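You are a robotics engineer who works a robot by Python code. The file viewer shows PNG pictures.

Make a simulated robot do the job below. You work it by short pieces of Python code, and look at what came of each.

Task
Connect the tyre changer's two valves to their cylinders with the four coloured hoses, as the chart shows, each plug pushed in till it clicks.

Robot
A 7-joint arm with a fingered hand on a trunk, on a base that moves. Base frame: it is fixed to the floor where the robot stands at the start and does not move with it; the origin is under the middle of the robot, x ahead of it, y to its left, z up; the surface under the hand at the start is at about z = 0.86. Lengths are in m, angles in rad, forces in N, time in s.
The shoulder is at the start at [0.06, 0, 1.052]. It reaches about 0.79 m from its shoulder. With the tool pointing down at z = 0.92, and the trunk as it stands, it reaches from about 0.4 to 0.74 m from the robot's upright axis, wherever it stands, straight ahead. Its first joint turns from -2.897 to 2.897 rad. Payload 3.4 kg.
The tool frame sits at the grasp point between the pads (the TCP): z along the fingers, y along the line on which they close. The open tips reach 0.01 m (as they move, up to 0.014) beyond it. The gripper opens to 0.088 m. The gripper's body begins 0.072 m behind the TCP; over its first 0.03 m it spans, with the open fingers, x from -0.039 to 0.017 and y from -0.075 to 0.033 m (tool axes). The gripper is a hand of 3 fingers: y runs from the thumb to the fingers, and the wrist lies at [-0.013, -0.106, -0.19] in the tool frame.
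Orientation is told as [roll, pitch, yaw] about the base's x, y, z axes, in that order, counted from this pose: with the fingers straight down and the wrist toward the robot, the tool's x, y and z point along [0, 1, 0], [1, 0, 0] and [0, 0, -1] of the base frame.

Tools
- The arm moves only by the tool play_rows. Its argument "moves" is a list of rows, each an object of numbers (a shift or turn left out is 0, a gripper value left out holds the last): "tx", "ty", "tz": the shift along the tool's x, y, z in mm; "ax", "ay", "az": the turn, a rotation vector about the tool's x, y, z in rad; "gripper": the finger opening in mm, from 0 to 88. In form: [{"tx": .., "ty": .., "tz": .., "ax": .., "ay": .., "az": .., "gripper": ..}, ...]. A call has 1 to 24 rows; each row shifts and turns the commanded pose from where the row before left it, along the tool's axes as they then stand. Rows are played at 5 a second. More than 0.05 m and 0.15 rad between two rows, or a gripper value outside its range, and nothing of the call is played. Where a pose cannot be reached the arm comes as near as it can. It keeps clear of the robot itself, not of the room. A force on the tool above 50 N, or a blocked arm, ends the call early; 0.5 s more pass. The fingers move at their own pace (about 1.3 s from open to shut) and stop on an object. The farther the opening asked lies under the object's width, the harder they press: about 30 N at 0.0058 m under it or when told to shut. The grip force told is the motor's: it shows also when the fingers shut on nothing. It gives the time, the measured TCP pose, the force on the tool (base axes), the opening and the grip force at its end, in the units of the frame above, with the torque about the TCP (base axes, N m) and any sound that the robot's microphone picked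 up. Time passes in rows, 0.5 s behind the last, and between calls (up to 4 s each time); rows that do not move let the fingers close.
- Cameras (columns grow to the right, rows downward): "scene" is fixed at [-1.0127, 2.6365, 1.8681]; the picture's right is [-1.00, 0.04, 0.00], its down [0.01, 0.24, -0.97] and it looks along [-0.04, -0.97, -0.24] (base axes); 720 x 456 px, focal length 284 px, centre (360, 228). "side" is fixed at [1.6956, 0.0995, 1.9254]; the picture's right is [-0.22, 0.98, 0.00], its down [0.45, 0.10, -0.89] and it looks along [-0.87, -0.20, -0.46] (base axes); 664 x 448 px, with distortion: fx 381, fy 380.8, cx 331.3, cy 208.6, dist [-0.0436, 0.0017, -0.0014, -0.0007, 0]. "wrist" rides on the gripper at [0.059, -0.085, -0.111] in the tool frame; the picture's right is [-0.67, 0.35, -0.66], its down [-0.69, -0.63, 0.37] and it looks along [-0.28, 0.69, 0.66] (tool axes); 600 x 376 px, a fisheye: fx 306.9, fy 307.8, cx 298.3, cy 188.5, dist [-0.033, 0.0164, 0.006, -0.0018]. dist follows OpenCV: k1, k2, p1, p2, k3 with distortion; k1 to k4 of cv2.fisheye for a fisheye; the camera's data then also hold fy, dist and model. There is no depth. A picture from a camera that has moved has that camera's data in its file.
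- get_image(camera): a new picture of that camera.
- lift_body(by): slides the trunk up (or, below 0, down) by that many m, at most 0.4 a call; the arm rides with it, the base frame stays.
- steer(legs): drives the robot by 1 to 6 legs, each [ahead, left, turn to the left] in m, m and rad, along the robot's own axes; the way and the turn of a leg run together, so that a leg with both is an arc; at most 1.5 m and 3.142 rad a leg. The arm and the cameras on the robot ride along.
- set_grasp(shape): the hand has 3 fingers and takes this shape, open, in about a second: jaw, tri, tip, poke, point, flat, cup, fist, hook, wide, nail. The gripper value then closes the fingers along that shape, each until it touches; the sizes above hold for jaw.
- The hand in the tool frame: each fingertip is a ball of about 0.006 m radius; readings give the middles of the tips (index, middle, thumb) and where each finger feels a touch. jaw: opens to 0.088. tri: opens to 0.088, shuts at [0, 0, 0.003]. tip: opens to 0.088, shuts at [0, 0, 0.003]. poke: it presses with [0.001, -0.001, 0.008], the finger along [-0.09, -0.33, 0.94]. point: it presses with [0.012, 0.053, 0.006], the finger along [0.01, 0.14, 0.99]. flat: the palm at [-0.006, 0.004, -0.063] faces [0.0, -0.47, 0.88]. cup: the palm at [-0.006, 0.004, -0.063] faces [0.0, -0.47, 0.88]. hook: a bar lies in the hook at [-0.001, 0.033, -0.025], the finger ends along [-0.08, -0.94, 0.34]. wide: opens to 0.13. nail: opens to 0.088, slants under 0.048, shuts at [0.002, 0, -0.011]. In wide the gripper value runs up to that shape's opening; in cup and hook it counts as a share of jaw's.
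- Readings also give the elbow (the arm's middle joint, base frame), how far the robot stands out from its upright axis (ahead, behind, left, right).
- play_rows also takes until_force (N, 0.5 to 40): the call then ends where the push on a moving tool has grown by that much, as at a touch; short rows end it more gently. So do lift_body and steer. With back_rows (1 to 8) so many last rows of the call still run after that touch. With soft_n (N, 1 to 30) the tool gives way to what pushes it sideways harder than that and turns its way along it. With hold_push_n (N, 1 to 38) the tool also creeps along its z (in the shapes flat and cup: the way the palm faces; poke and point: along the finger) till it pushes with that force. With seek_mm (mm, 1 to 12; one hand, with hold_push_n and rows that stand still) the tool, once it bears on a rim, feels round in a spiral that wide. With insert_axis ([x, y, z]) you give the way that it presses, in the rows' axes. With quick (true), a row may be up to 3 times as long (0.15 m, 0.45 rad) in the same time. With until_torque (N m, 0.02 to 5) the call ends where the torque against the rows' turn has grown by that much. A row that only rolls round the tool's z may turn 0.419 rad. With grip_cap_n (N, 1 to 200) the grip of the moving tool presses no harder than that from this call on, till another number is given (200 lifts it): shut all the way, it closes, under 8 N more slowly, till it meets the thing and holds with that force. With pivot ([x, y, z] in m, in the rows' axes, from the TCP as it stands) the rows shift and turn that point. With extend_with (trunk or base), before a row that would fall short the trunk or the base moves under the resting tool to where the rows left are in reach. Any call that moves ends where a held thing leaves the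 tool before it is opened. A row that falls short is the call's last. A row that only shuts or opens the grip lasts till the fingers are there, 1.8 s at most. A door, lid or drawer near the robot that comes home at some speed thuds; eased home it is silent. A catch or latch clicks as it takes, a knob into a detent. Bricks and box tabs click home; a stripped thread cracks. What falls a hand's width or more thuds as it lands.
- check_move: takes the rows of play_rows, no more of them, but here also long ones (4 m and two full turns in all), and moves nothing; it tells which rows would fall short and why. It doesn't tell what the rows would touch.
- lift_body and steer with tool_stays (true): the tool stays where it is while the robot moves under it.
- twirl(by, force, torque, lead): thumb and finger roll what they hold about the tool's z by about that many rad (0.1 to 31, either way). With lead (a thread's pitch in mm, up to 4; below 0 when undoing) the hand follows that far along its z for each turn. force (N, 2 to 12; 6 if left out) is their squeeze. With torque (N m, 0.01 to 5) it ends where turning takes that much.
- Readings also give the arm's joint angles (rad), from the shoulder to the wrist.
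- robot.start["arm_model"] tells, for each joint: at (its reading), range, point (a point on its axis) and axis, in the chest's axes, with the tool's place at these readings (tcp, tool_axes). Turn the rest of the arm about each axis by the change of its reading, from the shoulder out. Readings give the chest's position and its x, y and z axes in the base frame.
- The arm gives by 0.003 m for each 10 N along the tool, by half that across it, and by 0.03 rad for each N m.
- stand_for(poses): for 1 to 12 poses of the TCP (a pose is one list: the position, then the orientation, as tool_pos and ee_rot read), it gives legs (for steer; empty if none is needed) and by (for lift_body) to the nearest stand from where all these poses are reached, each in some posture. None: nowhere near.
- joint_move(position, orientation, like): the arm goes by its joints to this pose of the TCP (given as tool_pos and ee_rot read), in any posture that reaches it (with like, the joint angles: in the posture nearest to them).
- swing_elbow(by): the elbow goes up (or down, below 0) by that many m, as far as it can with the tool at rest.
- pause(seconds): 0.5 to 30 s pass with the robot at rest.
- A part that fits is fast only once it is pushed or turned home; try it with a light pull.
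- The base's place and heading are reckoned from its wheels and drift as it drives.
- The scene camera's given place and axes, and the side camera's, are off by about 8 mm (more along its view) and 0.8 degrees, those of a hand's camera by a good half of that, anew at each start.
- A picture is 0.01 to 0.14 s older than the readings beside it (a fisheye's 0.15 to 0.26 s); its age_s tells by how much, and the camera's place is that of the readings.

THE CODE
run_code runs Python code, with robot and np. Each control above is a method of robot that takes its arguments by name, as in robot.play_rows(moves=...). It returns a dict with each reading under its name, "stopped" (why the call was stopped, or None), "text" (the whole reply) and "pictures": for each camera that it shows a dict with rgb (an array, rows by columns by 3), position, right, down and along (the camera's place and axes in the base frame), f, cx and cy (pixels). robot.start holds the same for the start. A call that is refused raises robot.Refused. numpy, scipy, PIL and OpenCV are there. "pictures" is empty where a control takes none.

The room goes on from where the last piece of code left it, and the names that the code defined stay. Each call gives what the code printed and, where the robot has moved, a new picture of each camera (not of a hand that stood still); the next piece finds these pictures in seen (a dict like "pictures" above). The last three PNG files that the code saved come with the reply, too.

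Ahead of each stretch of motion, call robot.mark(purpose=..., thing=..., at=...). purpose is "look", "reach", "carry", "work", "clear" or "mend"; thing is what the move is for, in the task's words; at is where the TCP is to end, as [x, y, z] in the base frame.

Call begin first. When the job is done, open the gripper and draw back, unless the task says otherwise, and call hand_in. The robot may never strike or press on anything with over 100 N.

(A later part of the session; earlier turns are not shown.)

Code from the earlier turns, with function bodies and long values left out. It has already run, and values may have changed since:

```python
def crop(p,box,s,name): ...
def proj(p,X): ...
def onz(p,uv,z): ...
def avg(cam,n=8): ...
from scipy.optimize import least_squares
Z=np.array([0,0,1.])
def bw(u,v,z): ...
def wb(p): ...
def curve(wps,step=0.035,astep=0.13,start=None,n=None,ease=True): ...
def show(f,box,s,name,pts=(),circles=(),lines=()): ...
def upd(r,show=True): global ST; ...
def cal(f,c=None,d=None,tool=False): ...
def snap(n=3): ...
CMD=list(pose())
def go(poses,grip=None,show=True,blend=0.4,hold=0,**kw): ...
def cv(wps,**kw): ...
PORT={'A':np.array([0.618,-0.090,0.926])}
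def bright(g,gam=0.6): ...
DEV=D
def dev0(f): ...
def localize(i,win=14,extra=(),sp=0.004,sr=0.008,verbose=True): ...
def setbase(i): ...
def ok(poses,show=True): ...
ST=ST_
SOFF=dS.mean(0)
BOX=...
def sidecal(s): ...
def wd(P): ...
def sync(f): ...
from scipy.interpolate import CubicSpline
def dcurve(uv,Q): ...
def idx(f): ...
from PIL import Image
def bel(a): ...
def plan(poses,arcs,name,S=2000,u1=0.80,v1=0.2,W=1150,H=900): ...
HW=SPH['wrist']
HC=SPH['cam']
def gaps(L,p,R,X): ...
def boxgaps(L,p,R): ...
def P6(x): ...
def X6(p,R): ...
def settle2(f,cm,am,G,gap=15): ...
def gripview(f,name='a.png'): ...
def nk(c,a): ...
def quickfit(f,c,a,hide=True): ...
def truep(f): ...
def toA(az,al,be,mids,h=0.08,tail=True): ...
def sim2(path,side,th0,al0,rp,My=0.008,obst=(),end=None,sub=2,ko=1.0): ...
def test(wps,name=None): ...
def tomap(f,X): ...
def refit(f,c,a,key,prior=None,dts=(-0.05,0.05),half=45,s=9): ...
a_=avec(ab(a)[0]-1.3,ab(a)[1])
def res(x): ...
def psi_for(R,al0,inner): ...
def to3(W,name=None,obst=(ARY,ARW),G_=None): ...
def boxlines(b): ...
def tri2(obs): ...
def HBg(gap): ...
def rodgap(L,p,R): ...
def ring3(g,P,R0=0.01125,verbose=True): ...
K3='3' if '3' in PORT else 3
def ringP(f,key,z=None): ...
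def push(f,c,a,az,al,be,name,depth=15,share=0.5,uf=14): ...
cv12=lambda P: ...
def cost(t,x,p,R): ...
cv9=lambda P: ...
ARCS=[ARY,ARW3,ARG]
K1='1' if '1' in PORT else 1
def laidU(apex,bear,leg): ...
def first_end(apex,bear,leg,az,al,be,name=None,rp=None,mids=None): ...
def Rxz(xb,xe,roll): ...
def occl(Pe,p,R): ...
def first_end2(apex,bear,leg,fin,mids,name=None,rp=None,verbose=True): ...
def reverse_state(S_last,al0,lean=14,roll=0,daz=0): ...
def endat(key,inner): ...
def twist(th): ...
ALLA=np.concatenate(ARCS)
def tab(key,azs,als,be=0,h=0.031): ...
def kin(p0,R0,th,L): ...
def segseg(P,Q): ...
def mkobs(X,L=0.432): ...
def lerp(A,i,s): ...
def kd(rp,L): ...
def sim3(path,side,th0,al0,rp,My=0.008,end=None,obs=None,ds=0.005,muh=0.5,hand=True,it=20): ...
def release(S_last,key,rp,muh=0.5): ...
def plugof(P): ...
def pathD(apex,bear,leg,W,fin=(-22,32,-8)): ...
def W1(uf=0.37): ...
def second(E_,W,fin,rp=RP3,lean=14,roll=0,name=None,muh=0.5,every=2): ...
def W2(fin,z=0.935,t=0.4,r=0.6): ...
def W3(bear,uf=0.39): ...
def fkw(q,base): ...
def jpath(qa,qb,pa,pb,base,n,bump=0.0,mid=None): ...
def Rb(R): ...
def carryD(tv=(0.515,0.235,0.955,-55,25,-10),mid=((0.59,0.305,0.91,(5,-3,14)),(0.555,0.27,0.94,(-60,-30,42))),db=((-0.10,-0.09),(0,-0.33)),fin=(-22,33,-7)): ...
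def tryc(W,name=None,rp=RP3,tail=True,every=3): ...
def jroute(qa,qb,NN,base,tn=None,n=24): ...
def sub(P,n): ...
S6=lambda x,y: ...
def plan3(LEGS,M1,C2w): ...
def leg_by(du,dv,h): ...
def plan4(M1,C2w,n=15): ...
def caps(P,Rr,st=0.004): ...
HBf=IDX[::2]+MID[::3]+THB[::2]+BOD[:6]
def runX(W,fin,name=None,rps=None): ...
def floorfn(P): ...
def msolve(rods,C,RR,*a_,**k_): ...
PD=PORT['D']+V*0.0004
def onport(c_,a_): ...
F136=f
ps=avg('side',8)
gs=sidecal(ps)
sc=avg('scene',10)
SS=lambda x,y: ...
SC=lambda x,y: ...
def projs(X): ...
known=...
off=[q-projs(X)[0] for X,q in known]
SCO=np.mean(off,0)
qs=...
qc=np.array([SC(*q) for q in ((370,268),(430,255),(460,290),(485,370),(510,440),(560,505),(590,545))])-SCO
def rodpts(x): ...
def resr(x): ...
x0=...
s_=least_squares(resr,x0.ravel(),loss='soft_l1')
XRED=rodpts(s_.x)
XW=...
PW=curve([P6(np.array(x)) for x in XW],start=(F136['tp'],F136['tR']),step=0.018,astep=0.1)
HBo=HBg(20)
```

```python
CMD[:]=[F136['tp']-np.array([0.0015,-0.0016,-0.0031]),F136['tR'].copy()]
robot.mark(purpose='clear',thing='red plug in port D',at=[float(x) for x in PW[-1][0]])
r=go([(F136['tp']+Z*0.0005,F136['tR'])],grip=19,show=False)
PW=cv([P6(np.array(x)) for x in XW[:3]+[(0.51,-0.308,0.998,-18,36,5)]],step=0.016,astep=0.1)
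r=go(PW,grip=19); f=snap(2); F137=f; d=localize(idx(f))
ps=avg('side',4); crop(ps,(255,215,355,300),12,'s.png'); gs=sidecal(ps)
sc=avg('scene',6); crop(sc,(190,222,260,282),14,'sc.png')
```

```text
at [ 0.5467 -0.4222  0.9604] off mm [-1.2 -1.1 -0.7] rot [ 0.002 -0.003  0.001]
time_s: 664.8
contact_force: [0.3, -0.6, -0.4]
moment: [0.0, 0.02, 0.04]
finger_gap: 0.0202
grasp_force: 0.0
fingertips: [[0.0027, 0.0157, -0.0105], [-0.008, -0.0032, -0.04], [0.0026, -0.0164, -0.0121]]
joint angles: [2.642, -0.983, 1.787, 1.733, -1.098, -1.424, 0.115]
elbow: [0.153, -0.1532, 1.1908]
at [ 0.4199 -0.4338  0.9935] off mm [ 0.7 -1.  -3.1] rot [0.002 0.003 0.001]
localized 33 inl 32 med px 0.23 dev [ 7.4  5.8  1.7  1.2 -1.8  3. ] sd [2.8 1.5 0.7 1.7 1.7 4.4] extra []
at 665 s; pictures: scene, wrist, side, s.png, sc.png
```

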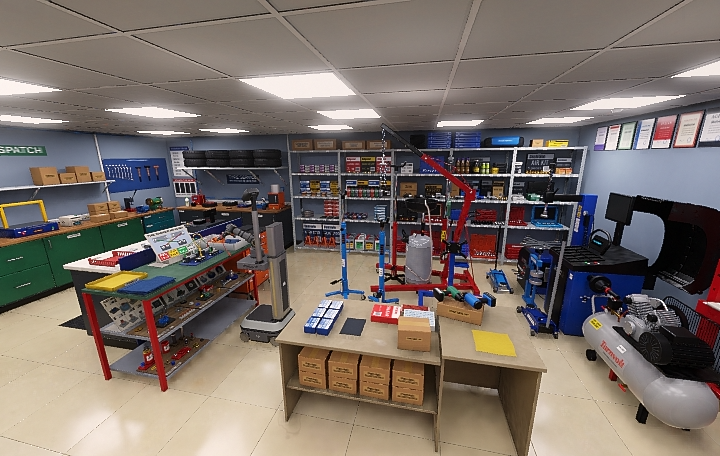

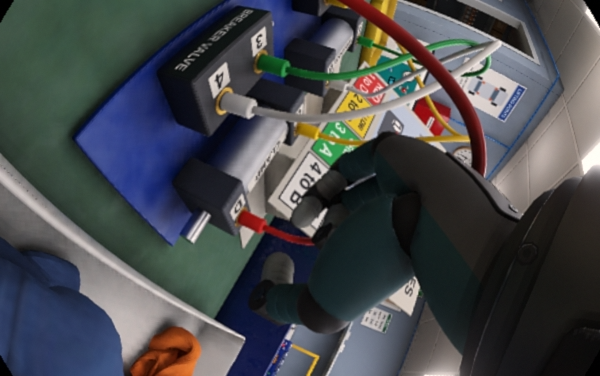

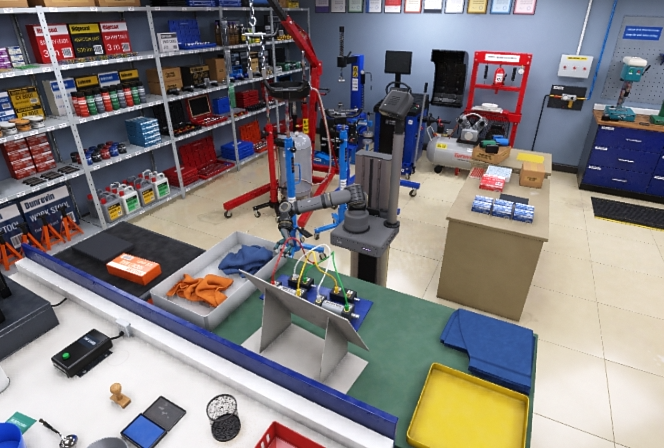

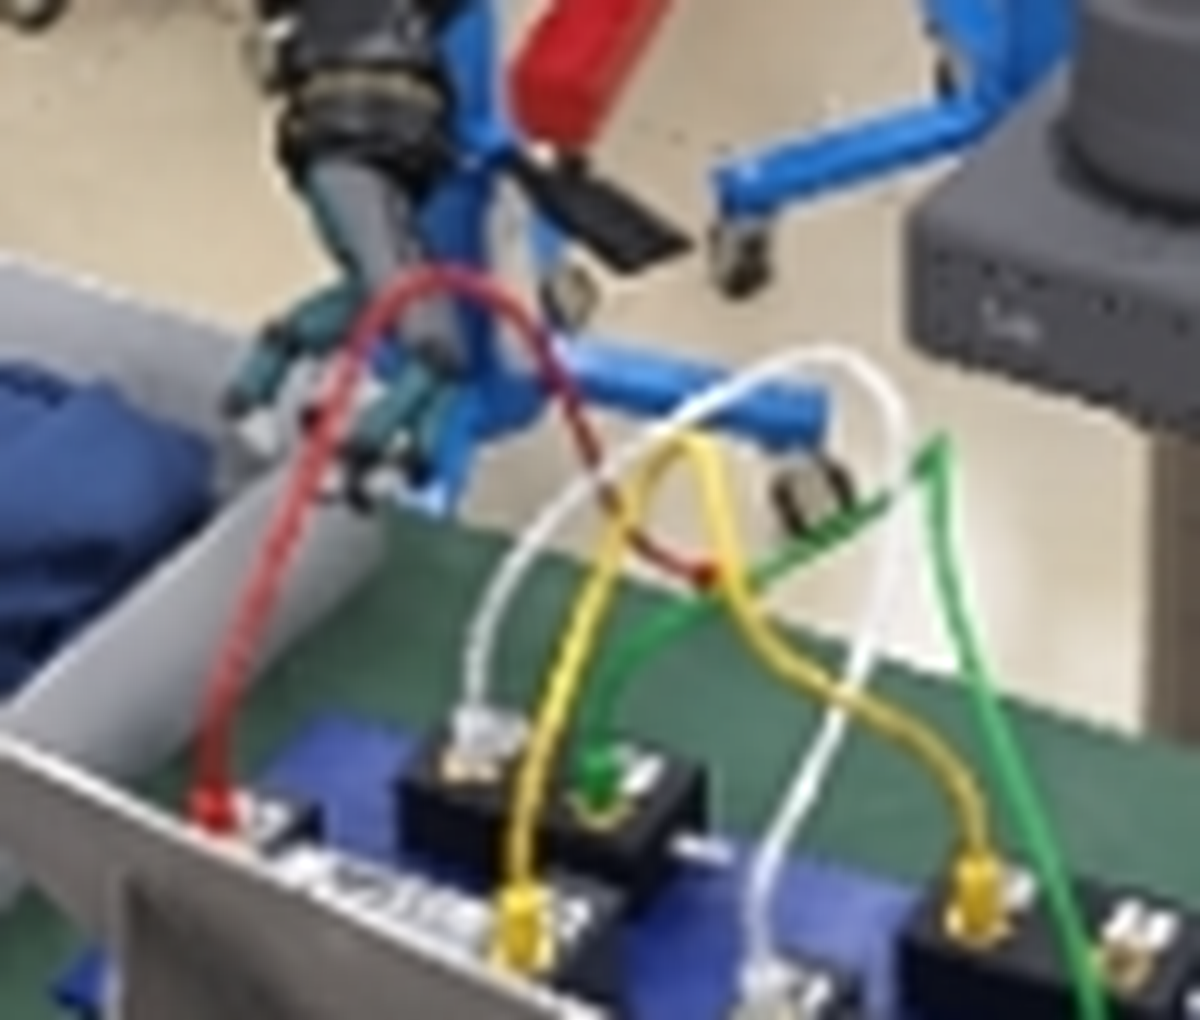

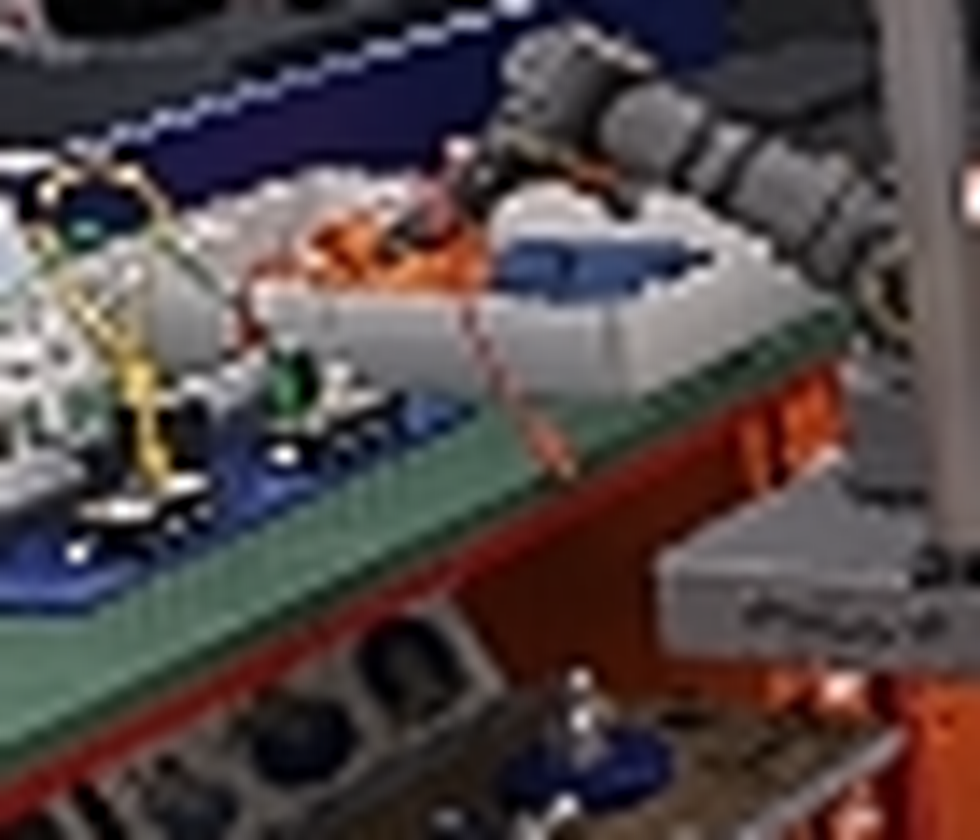

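```python
SS=lambda x,y:np.array([255+(x+.5)/12-.5,215+(y+.5)/12-.5]); SC=lambda x,y:np.array([190+(x+.5)/14-.5,222+(y+.5)/14-.5])
g=cal(f,d=dev0(f)); print(proj(g,PD+Z*0.024),proj(g,PORT['4']+Z*0.024) if '4' in PORT else None)
qs=np.array([SS(*q) for q in ((213,740),(240,650),(280,540),(320,430),(360,335),(400,285),(445,272),(495,290),(545,360),(590,455),(620,520),(655,555),(690,572))])
qc=np.array([SC(*q) for q in ((255,280),(432,200),(465,310),(495,370),(530,425))])-SCO
qw=np.array([(272,232),(290,238),(310,241),(478,170),(478,140),(465,105),(440,72),(410,43),(380,19),(355,3)],float)
def resr(x):
    X=rodpts(x); ds=np.linalg.norm(np.diff(X[::10],axis=0),axis=1); a_=X[-1]-X[-4]; a_/=np.linalg.norm(a_); cp_=X[-1]+a_*0.012
    return np.r_[dcurve(proj(gs,X),qs)/0.5,dcurve(projs(X),qc)/0.8,dcurve(proj(g,X[:190]),qw)/2.0,(proj(gs,cp_)-SS(718,577))/0.6,(projs(cp_)[0]-(SC(555,455)-SCO))/0.6,(ds/(0.441/24)-1)/0.03,np.diff(X[::20],3,axis=0).ravel()/0.005]
x0=np.array([bw(*q) for q in ((0.615,-0.262,1.0),(0.575,-0.265,1.04),(0.525,-0.27,1.065),(0.47,-0.262,1.06),(0.44,-0.24,1.01),(0.415,-0.23,0.96),(0.39,-0.225,0.915),(0.36,-0.22,0.875))])
s_=least_squares(resr,x0.ravel(),loss='soft_l1'); XRED=rodpts(s_.x); print(round(s_.cost,1)); print(np.round([wb(q) for q in XRED[::20]],3)); print(bel((XRED[-1]-XRED[-6])/np.linalg.norm(XRED[-1]-XRED[-6])))
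print('gaps to hand',np.round(gaps(HBf[3:]+HC+HW,f['tp'],f['tR'],XRED[12:])*1e3))
plan([(f['tp'],f['tR'])],[(ARCS[0],(220,180,0)),(ARCS[1],(150,150,150)),(ARCS[2],(0,160,60)),(XRED,(220,0,0))],'a.png',v1=0.1,u1=0.72)
```

```text
[265.37650826 229.26904965] [255.62717038 107.47187156]
16.1
[[ 0.632 -0.261  0.952]
 [ 0.621 -0.259  0.986]
 [ 0.598 -0.258  1.015]
 [ 0.571 -0.26   1.04 ]
 [ 0.541 -0.264  1.061]
 [ 0.506 -0.267  1.072]
 [ 0.47  -0.266  1.067]
 [ 0.441 -0.261  1.046]
 [ 0.424 -0.254  1.014]
 [ 0.416 -0.247  0.979]
 [ 0.406 -0.241  0.943]
 [ 0.389 -0.235  0.912]
 [ 0.365 -0.228  0.885]]
[164.  -45.9]
gaps to hand [ 59.  54.  52.  43.  34.  25.  43.  48.  47.  40.  34.  23.  11.  80.
  79.  78.  73.  67.  62.  60.  51.  43.  35. -12.  -0.  12.  25.  37.
  37.  97. 118. 121.  63.  97.]
at 665 s; pictures: a.png
```

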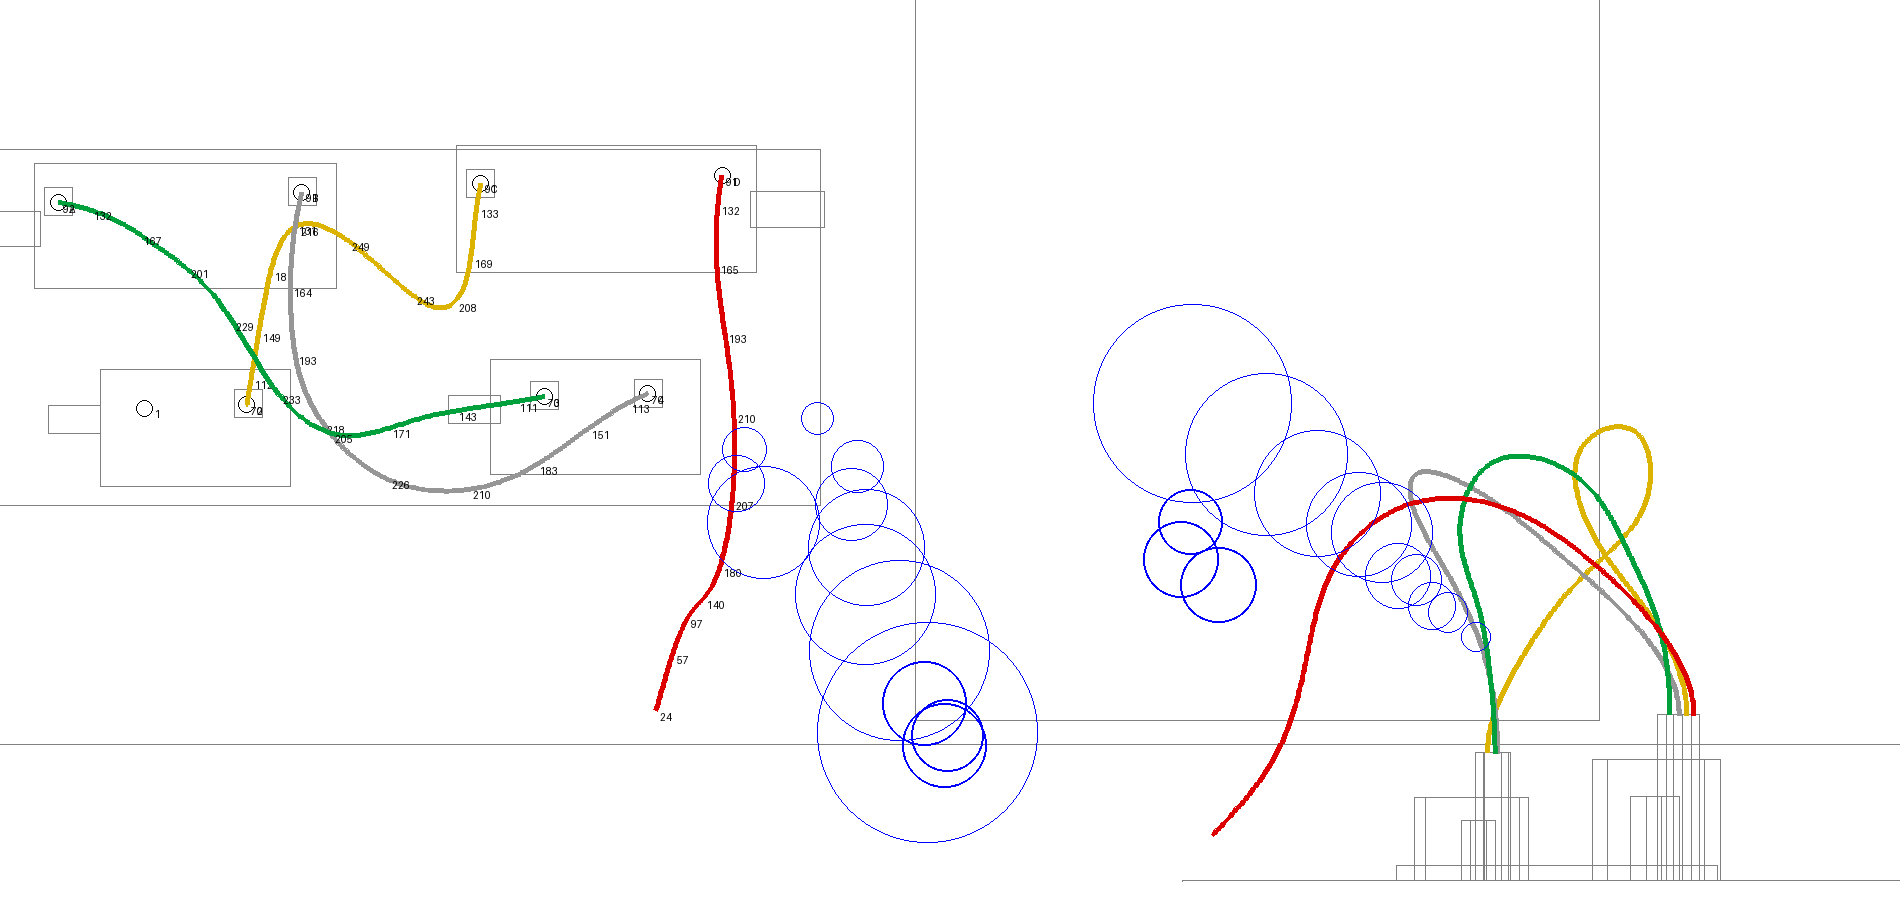

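```python
sync(f); x,y,h=ST['robot x, y, heading']
dB=bw(-0.06,-0.09,0); print([int(boxgaps(HBo+HC+HW,CMD[0]+dB*t,CMD[1]).min()*1e3) for t in np.linspace(0,1,6)])
robot.mark(purpose='clear',thing='red hose',at=[float(x) for x in CMD[0]+dB])
r=upd(robot.steer(legs=[leg_by(-0.06,-0.09,h)]))
f=snap(2); F138=f; sync(f); d=localize(idx(f))
ps=avg('side',4); crop(ps,(240,205,350,300),11,'s.png'); gs=sidecal(ps)
sc=avg('scene',6); crop(sc,(195,222,265,282),14,'sc.png')
```

```text
[53, 48, 45, 44, 41, 41]
time_s: 666.2
tool_pos: [0.3406, -0.5042, 0.9938]
ee_rot: [-0.939, 0.086, 1.067]
contact_force: [-0.1, 0.0, 0.6]
moment: [0.01, -0.01, 0.01]
finger_gap: 0.0202
grasp_force: 0.1
fingertips: [[0.0027, 0.0157, -0.0105], [-0.008, -0.0032, -0.04], [0.0026, -0.0164, -0.0121]]
joint angles: [2.642, -0.983, 1.787, 1.733, -1.1, -1.424, 0.115]
elbow: [0.0729, -0.2261, 1.1913]
robot x, y, heading: [-0.2064, -0.2292, -0.263]
chest position: [-0.2067, -0.2292, 1.0523]
localized 14 inl 14 med px 0.22 dev [ 5.3  5.8  0.3 -0.1 -0.2  3.7] sd [3.  1.7 0.7 1.7 1.7 3.8] extra []
at 666 s; pictures: scene, wrist, side, s.png, sc.png
```

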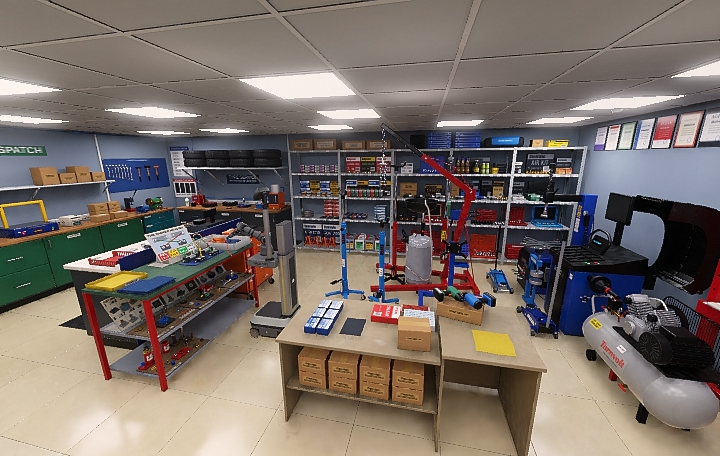

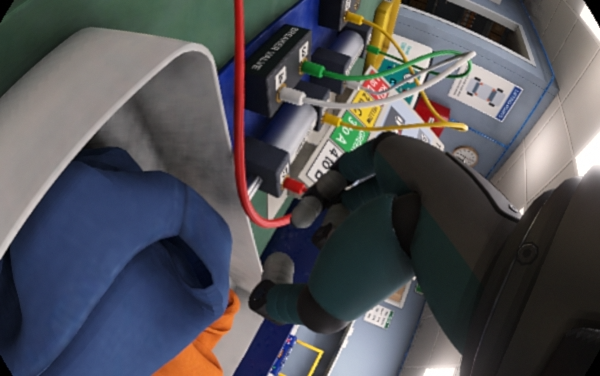

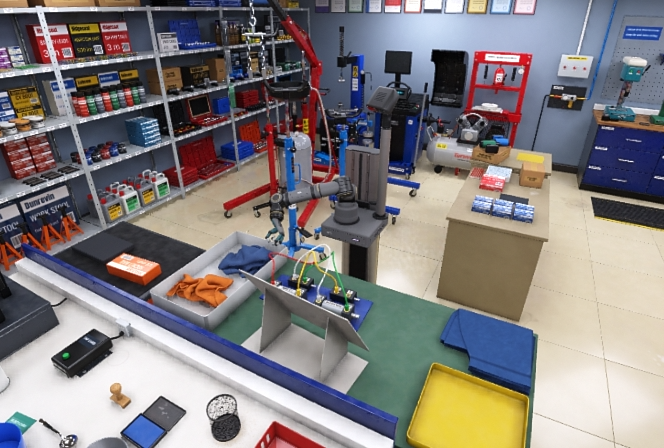

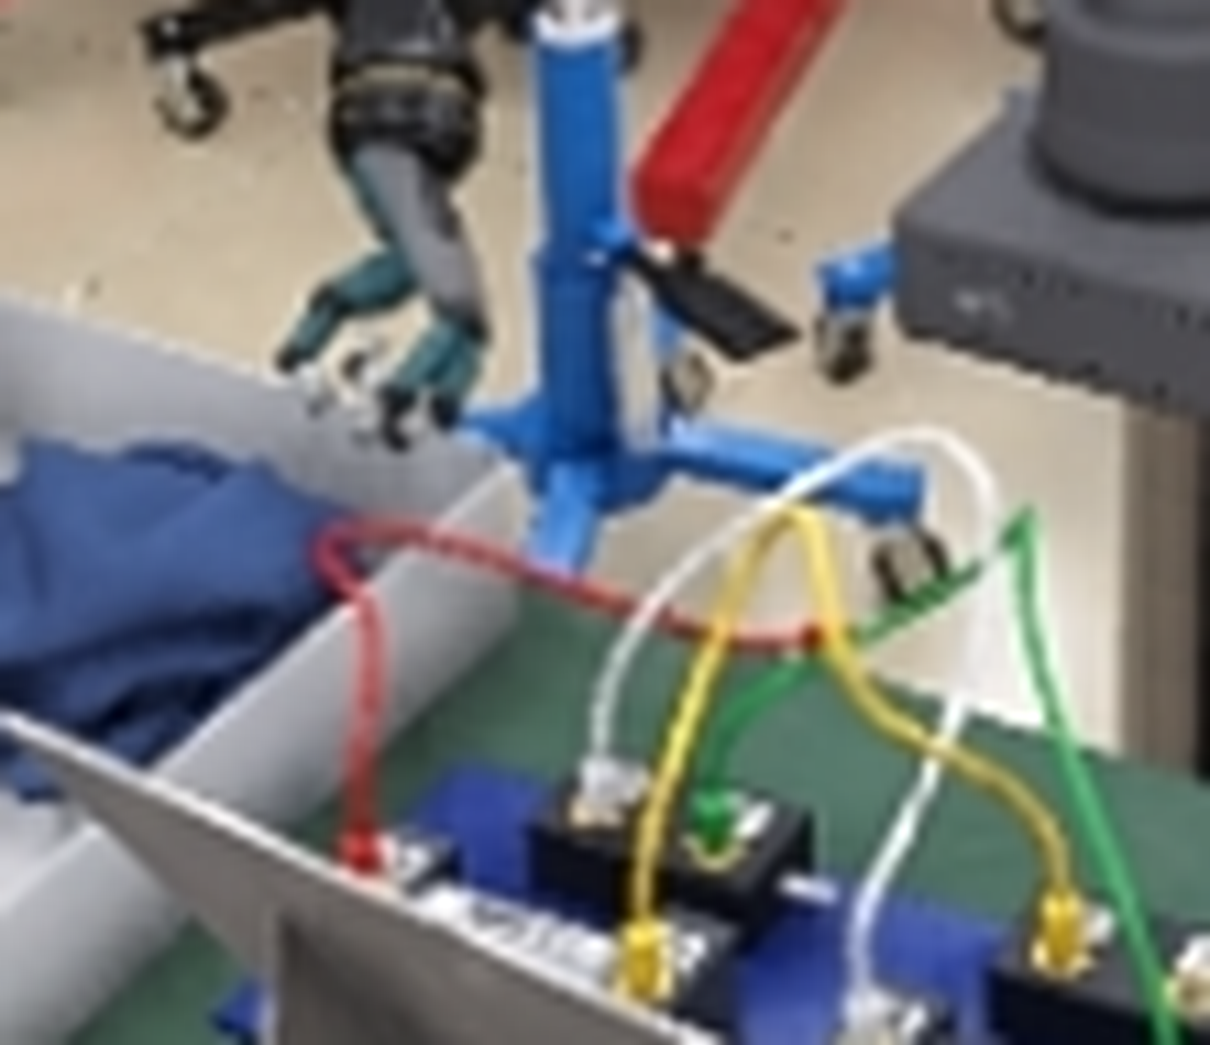

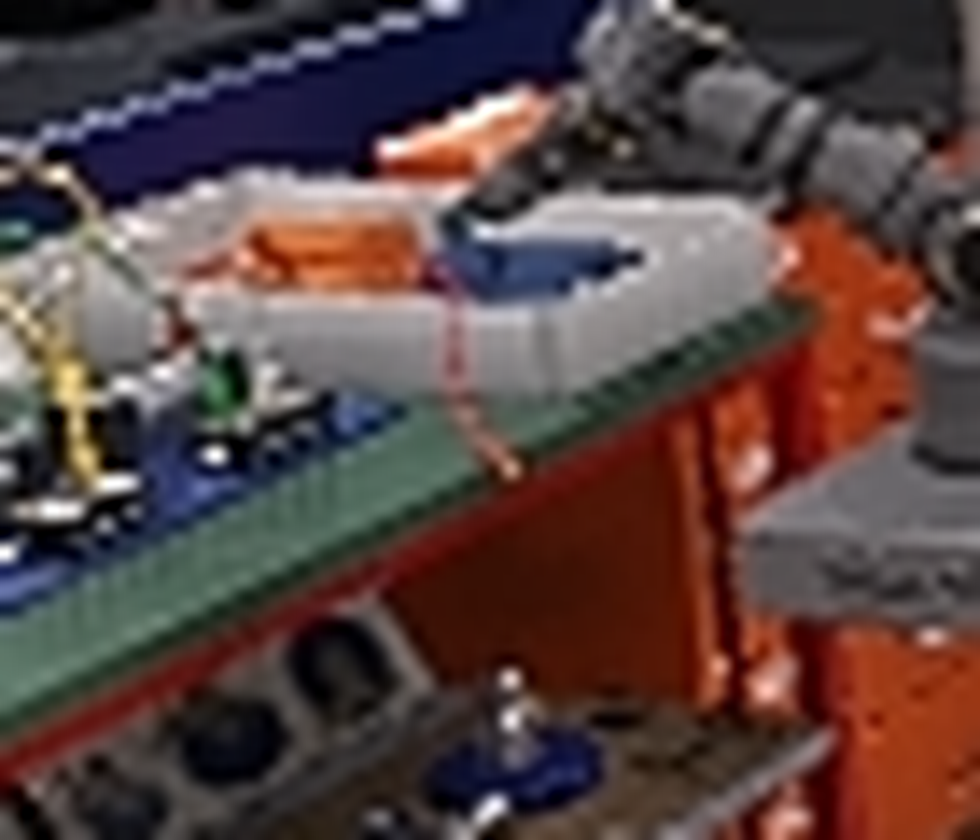

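```python
s=avg('side',12); sc=avg('scene',12); gs=sidecal(s)
crop(s,(240,205,400,290),11,'a.png'); crop(sc,(195,222,295,282),14,'b.png')
f=snap(3); Image.fromarray(bright(f,0.7)['rgb']).resize((1500,940),Image.LANCZOS).save('c.png')
for k,v in BOX.items(): print(k,v)
print(SS,SC,SCO, SOFF)
for k in PORT: print(k,np.round(wb(PORT[k]),4))
```

```text
plate ((0.467, 0.6455), (-0.31, 0.127), (0.8, 0.868))
bench ((0.348, 1.1), (-1, 1), (0.8, 0.86))
v12 ((0.477, 0.535), (-0.045, 0.05), (0.86, 0.906))
s12 ((0.503, 0.517), (0.05, 0.076), (0.88, 0.893))
v34 ((0.483, 0.54), (-0.25, -0.145), (0.86, 0.906))
s34 ((0.508, 0.522), (-0.15, -0.124), (0.88, 0.893))
cAB ((0.576, 0.638), (-0.068, 0.083), (0.86, 0.927))
cCD ((0.584, 0.647), (-0.278, -0.128), (0.86, 0.927))
bin ((0.36, 0.92), (-0.7, -0.358), (0.86, 0.949))
plugA ((0.612, 0.626), (0.064, 0.078), (0.86, 0.952))
plug2 ((0.511, 0.525), (-0.031, -0.017), (0.86, 0.931))
plug4 ((0.516, 0.53), (-0.231, -0.217), (0.86, 0.931))
rAB ((0.597, 0.614), (0.08, 0.115), (0.8895, 0.9065))
plug3 ((0.515, 0.529), (-0.179, -0.165), (0.86, 0.931))
rCD ((0.606, 0.624), (-0.312, -0.275), (0.8895, 0.9065))
plugB ((0.617, 0.631), (-0.058, -0.044), (0.86, 0.952))
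plugC ((0.621, 0.635), (-0.147, -0.133), (0.86, 0.952))
<function <lambda> at 0x7fced87b5f80> <function <lambda> at 0x7fced85e67a0> [ 1.64520747 -1.38739961] [ 0.90466721 -0.59746678]
A [0.6187 0.0706 0.9271]
B [ 0.6239 -0.0509  0.9266]
C [ 0.6283 -0.1404  0.9265]
D [ 0.6322 -0.2613  0.927 ]
1 [0.5158 0.0276 0.9053]
2 [ 0.5176 -0.0235  0.906 ]
3 [ 0.5217 -0.1721  0.9052]
4 [ 0.5231 -0.2238  0.9055]
at 666 s; pictures: a.png, b.png, c.png
```

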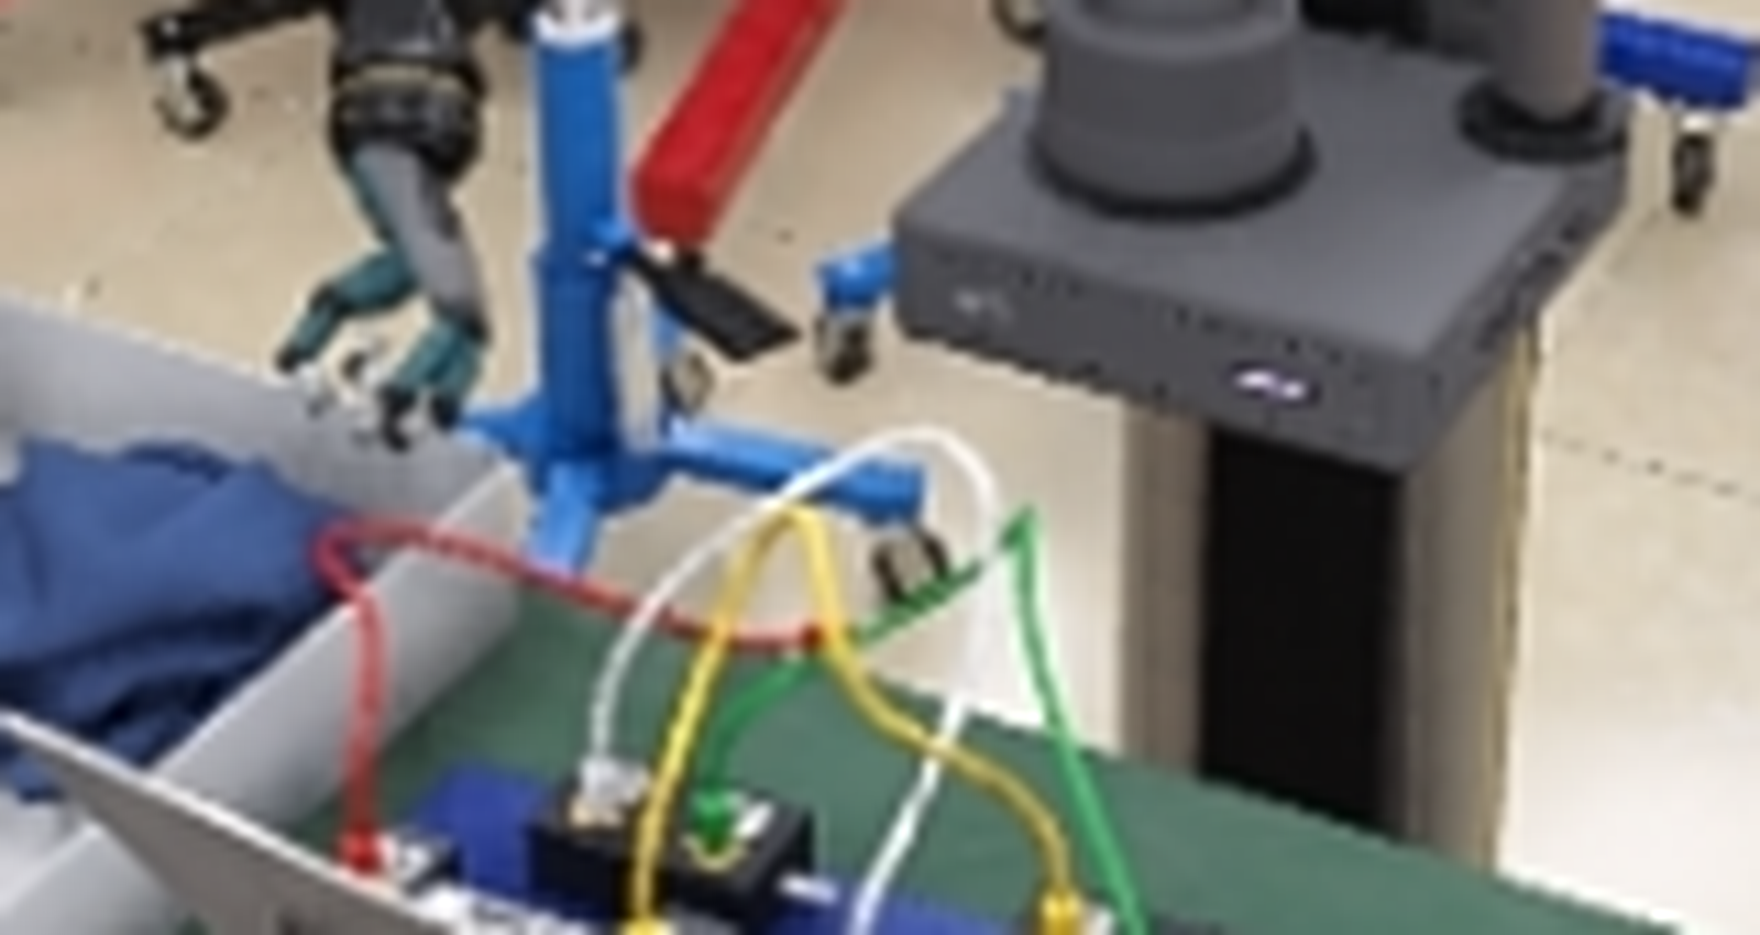

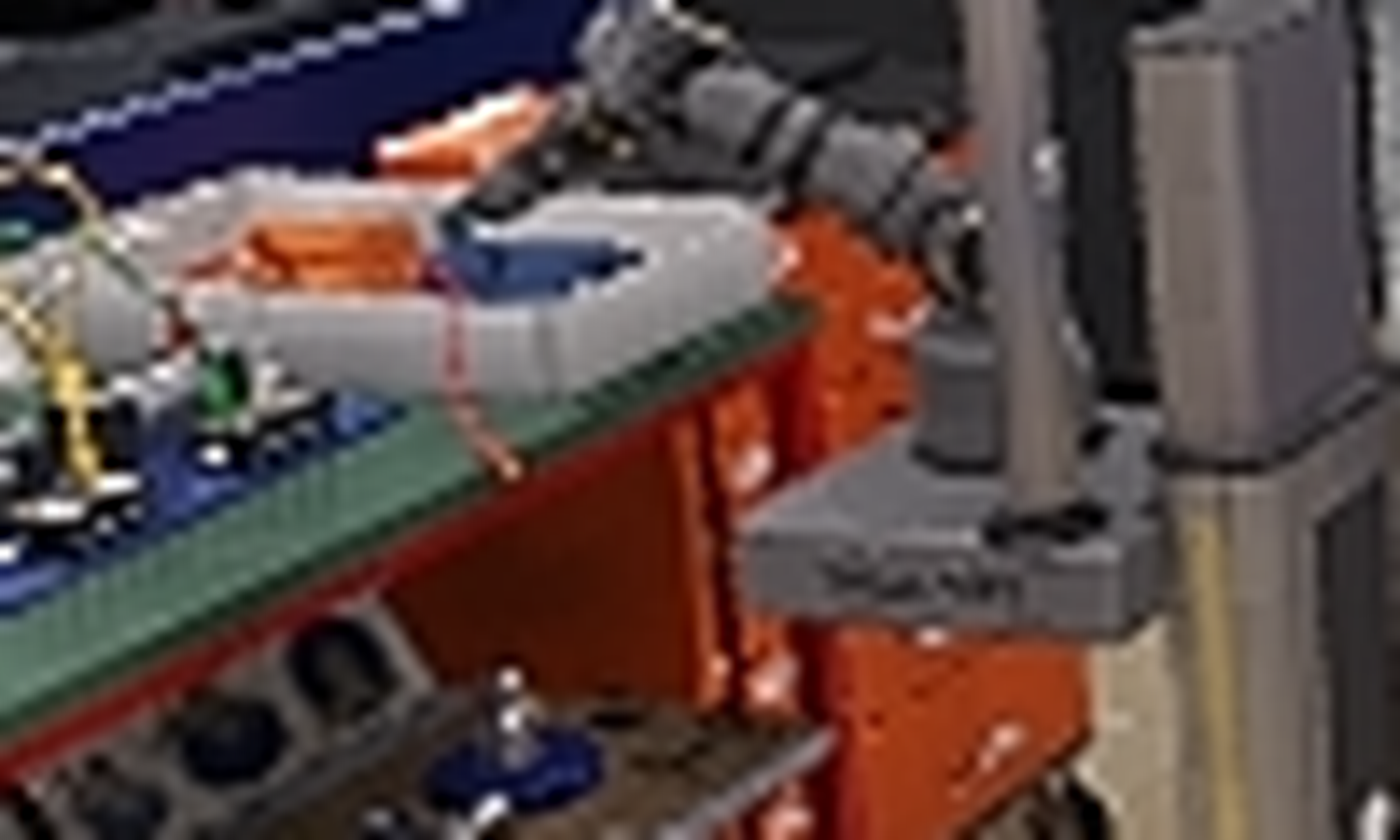

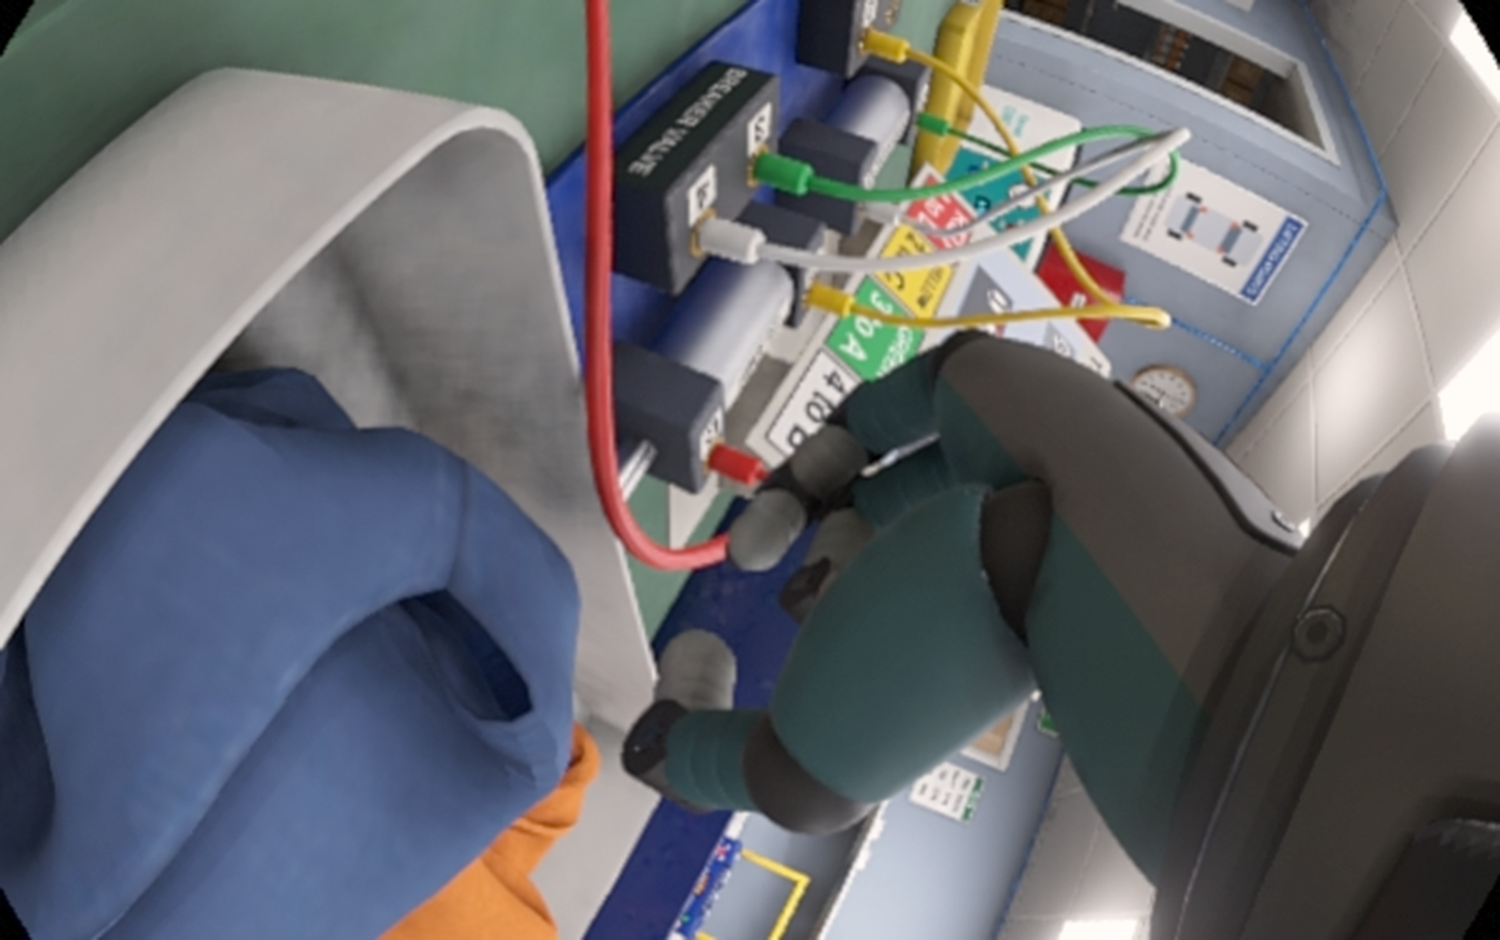

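```python
DEV[idx(f)]=DEV[138].copy(); localize(f); g=cal(f)
print(SS(718,577),SC(555,455))
SS=lambda x,y:np.array([240+(x+.5)/11-.5,205+(y+.5)/11-.5]); SC=lambda x,y:np.array([195+(x+.5)/14-.5,222+(y+.5)/14-.5])
qs=np.array([SS(*q) for q in [(360,800),(368,720),(372,650),(355,595),(325,560),(350,532),(420,537),(500,561),(590,592),(660,620),(750,641),(790,640)]])
qc=np.array([SC(*q) for q in [(452,300),(456,340),(457,385),(470,420),(490,445)]])-SCO
qw=np.array([(597,5),(598,150),(598,300),(600,420),(610,500),(640,552),(690,556),(720,547),(765,477)])/2.5-0.3
print(wb(onz(gs,SS(822,637),0.868)))
x0=np.array([bw(*q) for q in [(0.62,-0.29,1.0),(0.57,-0.345,1.0),(0.50,-0.36,0.97),(0.44,-0.33,0.92),(0.39,-0.28,0.88),(0.36,-0.225,0.868)]]).ravel()
def resr(x):
    X=rodpts(x); ds=np.linalg.norm(np.diff(X[::10],axis=0),axis=1); a_=X[-1]-X[-4]; a_/=np.linalg.norm(a_); cp_=X[-1]+a_*0.012
    return np.r_[dcurve(proj(gs,X),qs)/0.5,dcurve(projs(X),qc)/0.8,dcurve(proj(g,X[:200]),qw)/3.0,(proj(gs,cp_)-SS(825,637))/0.6,(projs(cp_)[0]-(SC(505,462)-SCO))/0.6,(ds/(0.441/24)-1)/0.03,np.diff(X[::20],3,axis=0).ravel()/0.005]
so=least_squares(resr,x0,x_scale=0.01); XRED=rodpts(so.x); print(so.cost); print(np.round([wb(q) for q in XRED[::20]],3)); a_=XRED[-1]-XRED[-4]; a_/=np.linalg.norm(a_); print(bel(a_), wb(XRED[-1]+a_*0.012))
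print(np.round(resr(so.x)[:30],1))
show(gs,(240,205,400,290),11,'a.png',lines=[XRED])
```

```text
Traceback (most recent call last):
  File "code440", line 1, in <module>
    DEV[idx(f)]=DEV[138].copy(); localize(f); g=cal(f)
                                 ~~~~~~~~^^^
  File "code54", line 28, in localize
    f=FR[i]; d=dev0(f); d00=d.copy(); hm=cv2.erode(handmask(f),np.ones((9,9),np.uint8)); G=gray(f).astype(np.float32); hw=7
      ~~^^^
TypeError: list indices must be integers or slices, not dict
at 666 s; pictures: none, as the robot has not moved
```

```python
localize(idx(f)); g=cal(f)
SS=lambda x,y:np.array([240+(x+.5)/11-.5,205+(y+.5)/11-.5]); SC=lambda x,y:np.array([195+(x+.5)/14-.5,222+(y+.5)/14-.5])
qs=np.array([SS(*q) for q in [(360,800),(368,720),(372,650),(355,595),(325,560),(350,532),(420,537),(500,561),(590,592),(660,620),(750,641),(790,640)]])
qc=np.array([SC(*q) for q in [(452,300),(456,340),(457,385),(470,420),(490,445)]])-SCO
qw=np.array([(597,5),(598,150),(598,300),(600,420),(610,500),(640,552),(690,556),(720,547),(765,477)])/2.5-0.3
print(wb(onz(gs,SS(822,637),0.868)))
x0=np.array([bw(*q) for q in [(0.62,-0.29,1.0),(0.57,-0.345,1.0),(0.50,-0.36,0.97),(0.44,-0.33,0.92),(0.39,-0.28,0.88),(0.36,-0.225,0.868)]]).ravel()
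def resr(x):
    X=rodpts(x); ds=np.linalg.norm(np.diff(X[::10],axis=0),axis=1); a_=X[-1]-X[-4]; a_/=np.linalg.norm(a_); cp_=X[-1]+a_*0.012
    return np.r_[dcurve(proj(gs,X),qs)/0.5,dcurve(projs(X),qc)/0.8,dcurve(proj(g,X[:200]),qw)/3.0,(proj(gs,cp_)-SS(825,637))/0.6,(projs(cp_)[0]-(SC(505,462)-SCO))/0.6,(ds/(0.441/24)-1)/0.03,np.diff(X[::20],3,axis=0).ravel()/0.005]
so=least_squares(resr,x0,x_scale=0.01); XRED=rodpts(so.x); print(so.cost); print(np.round([wb(q) for q in XRED[::20]],3)); a_=XRED[-1]-XRED[-4]; a_/=np.linalg.norm(a_); print(bel(a_), wb(XRED[-1]+a_*0.012))
print(np.round(resr(so.x)[:30],1))
show(gs,(240,205,400,290),11,'a.png',lines=[XRED])
```

```text
localized 14 inl 14 med px 0.22 dev [ 5.3  5.8  0.3 -0.1 -0.2  3.7] sd [3.  1.7 0.7 1.7 1.7 3.8] extra []
[ 0.341981   -0.23146913  0.868     ]
50.22173440780494
[[ 0.632 -0.261  0.952]
 [ 0.617 -0.266  0.982]
 [ 0.589 -0.282  1.   ]
 [ 0.564 -0.308  1.005]
 [ 0.543 -0.338  0.997]
 [ 0.519 -0.362  0.981]
 [ 0.49  -0.373  0.963]
 [ 0.46  -0.364  0.947]
 [ 0.433 -0.341  0.933]
 [ 0.416 -0.312  0.917]
 [ 0.4   -0.284  0.9  ]
 [ 0.378 -0.26   0.884]
 [ 0.351 -0.239  0.869]]
[143.9 -23.5] [ 0.34202452 -0.23227049  0.86459282]
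[ 0.6  0.5  0.7  0.7  0.5  1.5  0.8  0.8  0.1  0.4  1.   0.   1.   1.6
  0.9  0.5  0.1  0.8  1.   1.4  0.1  2.3  3.3  0.1  2.3  1.  -0.7  0.9
 -1.1 -0.6]
at 666 s; pictures: a.png
```

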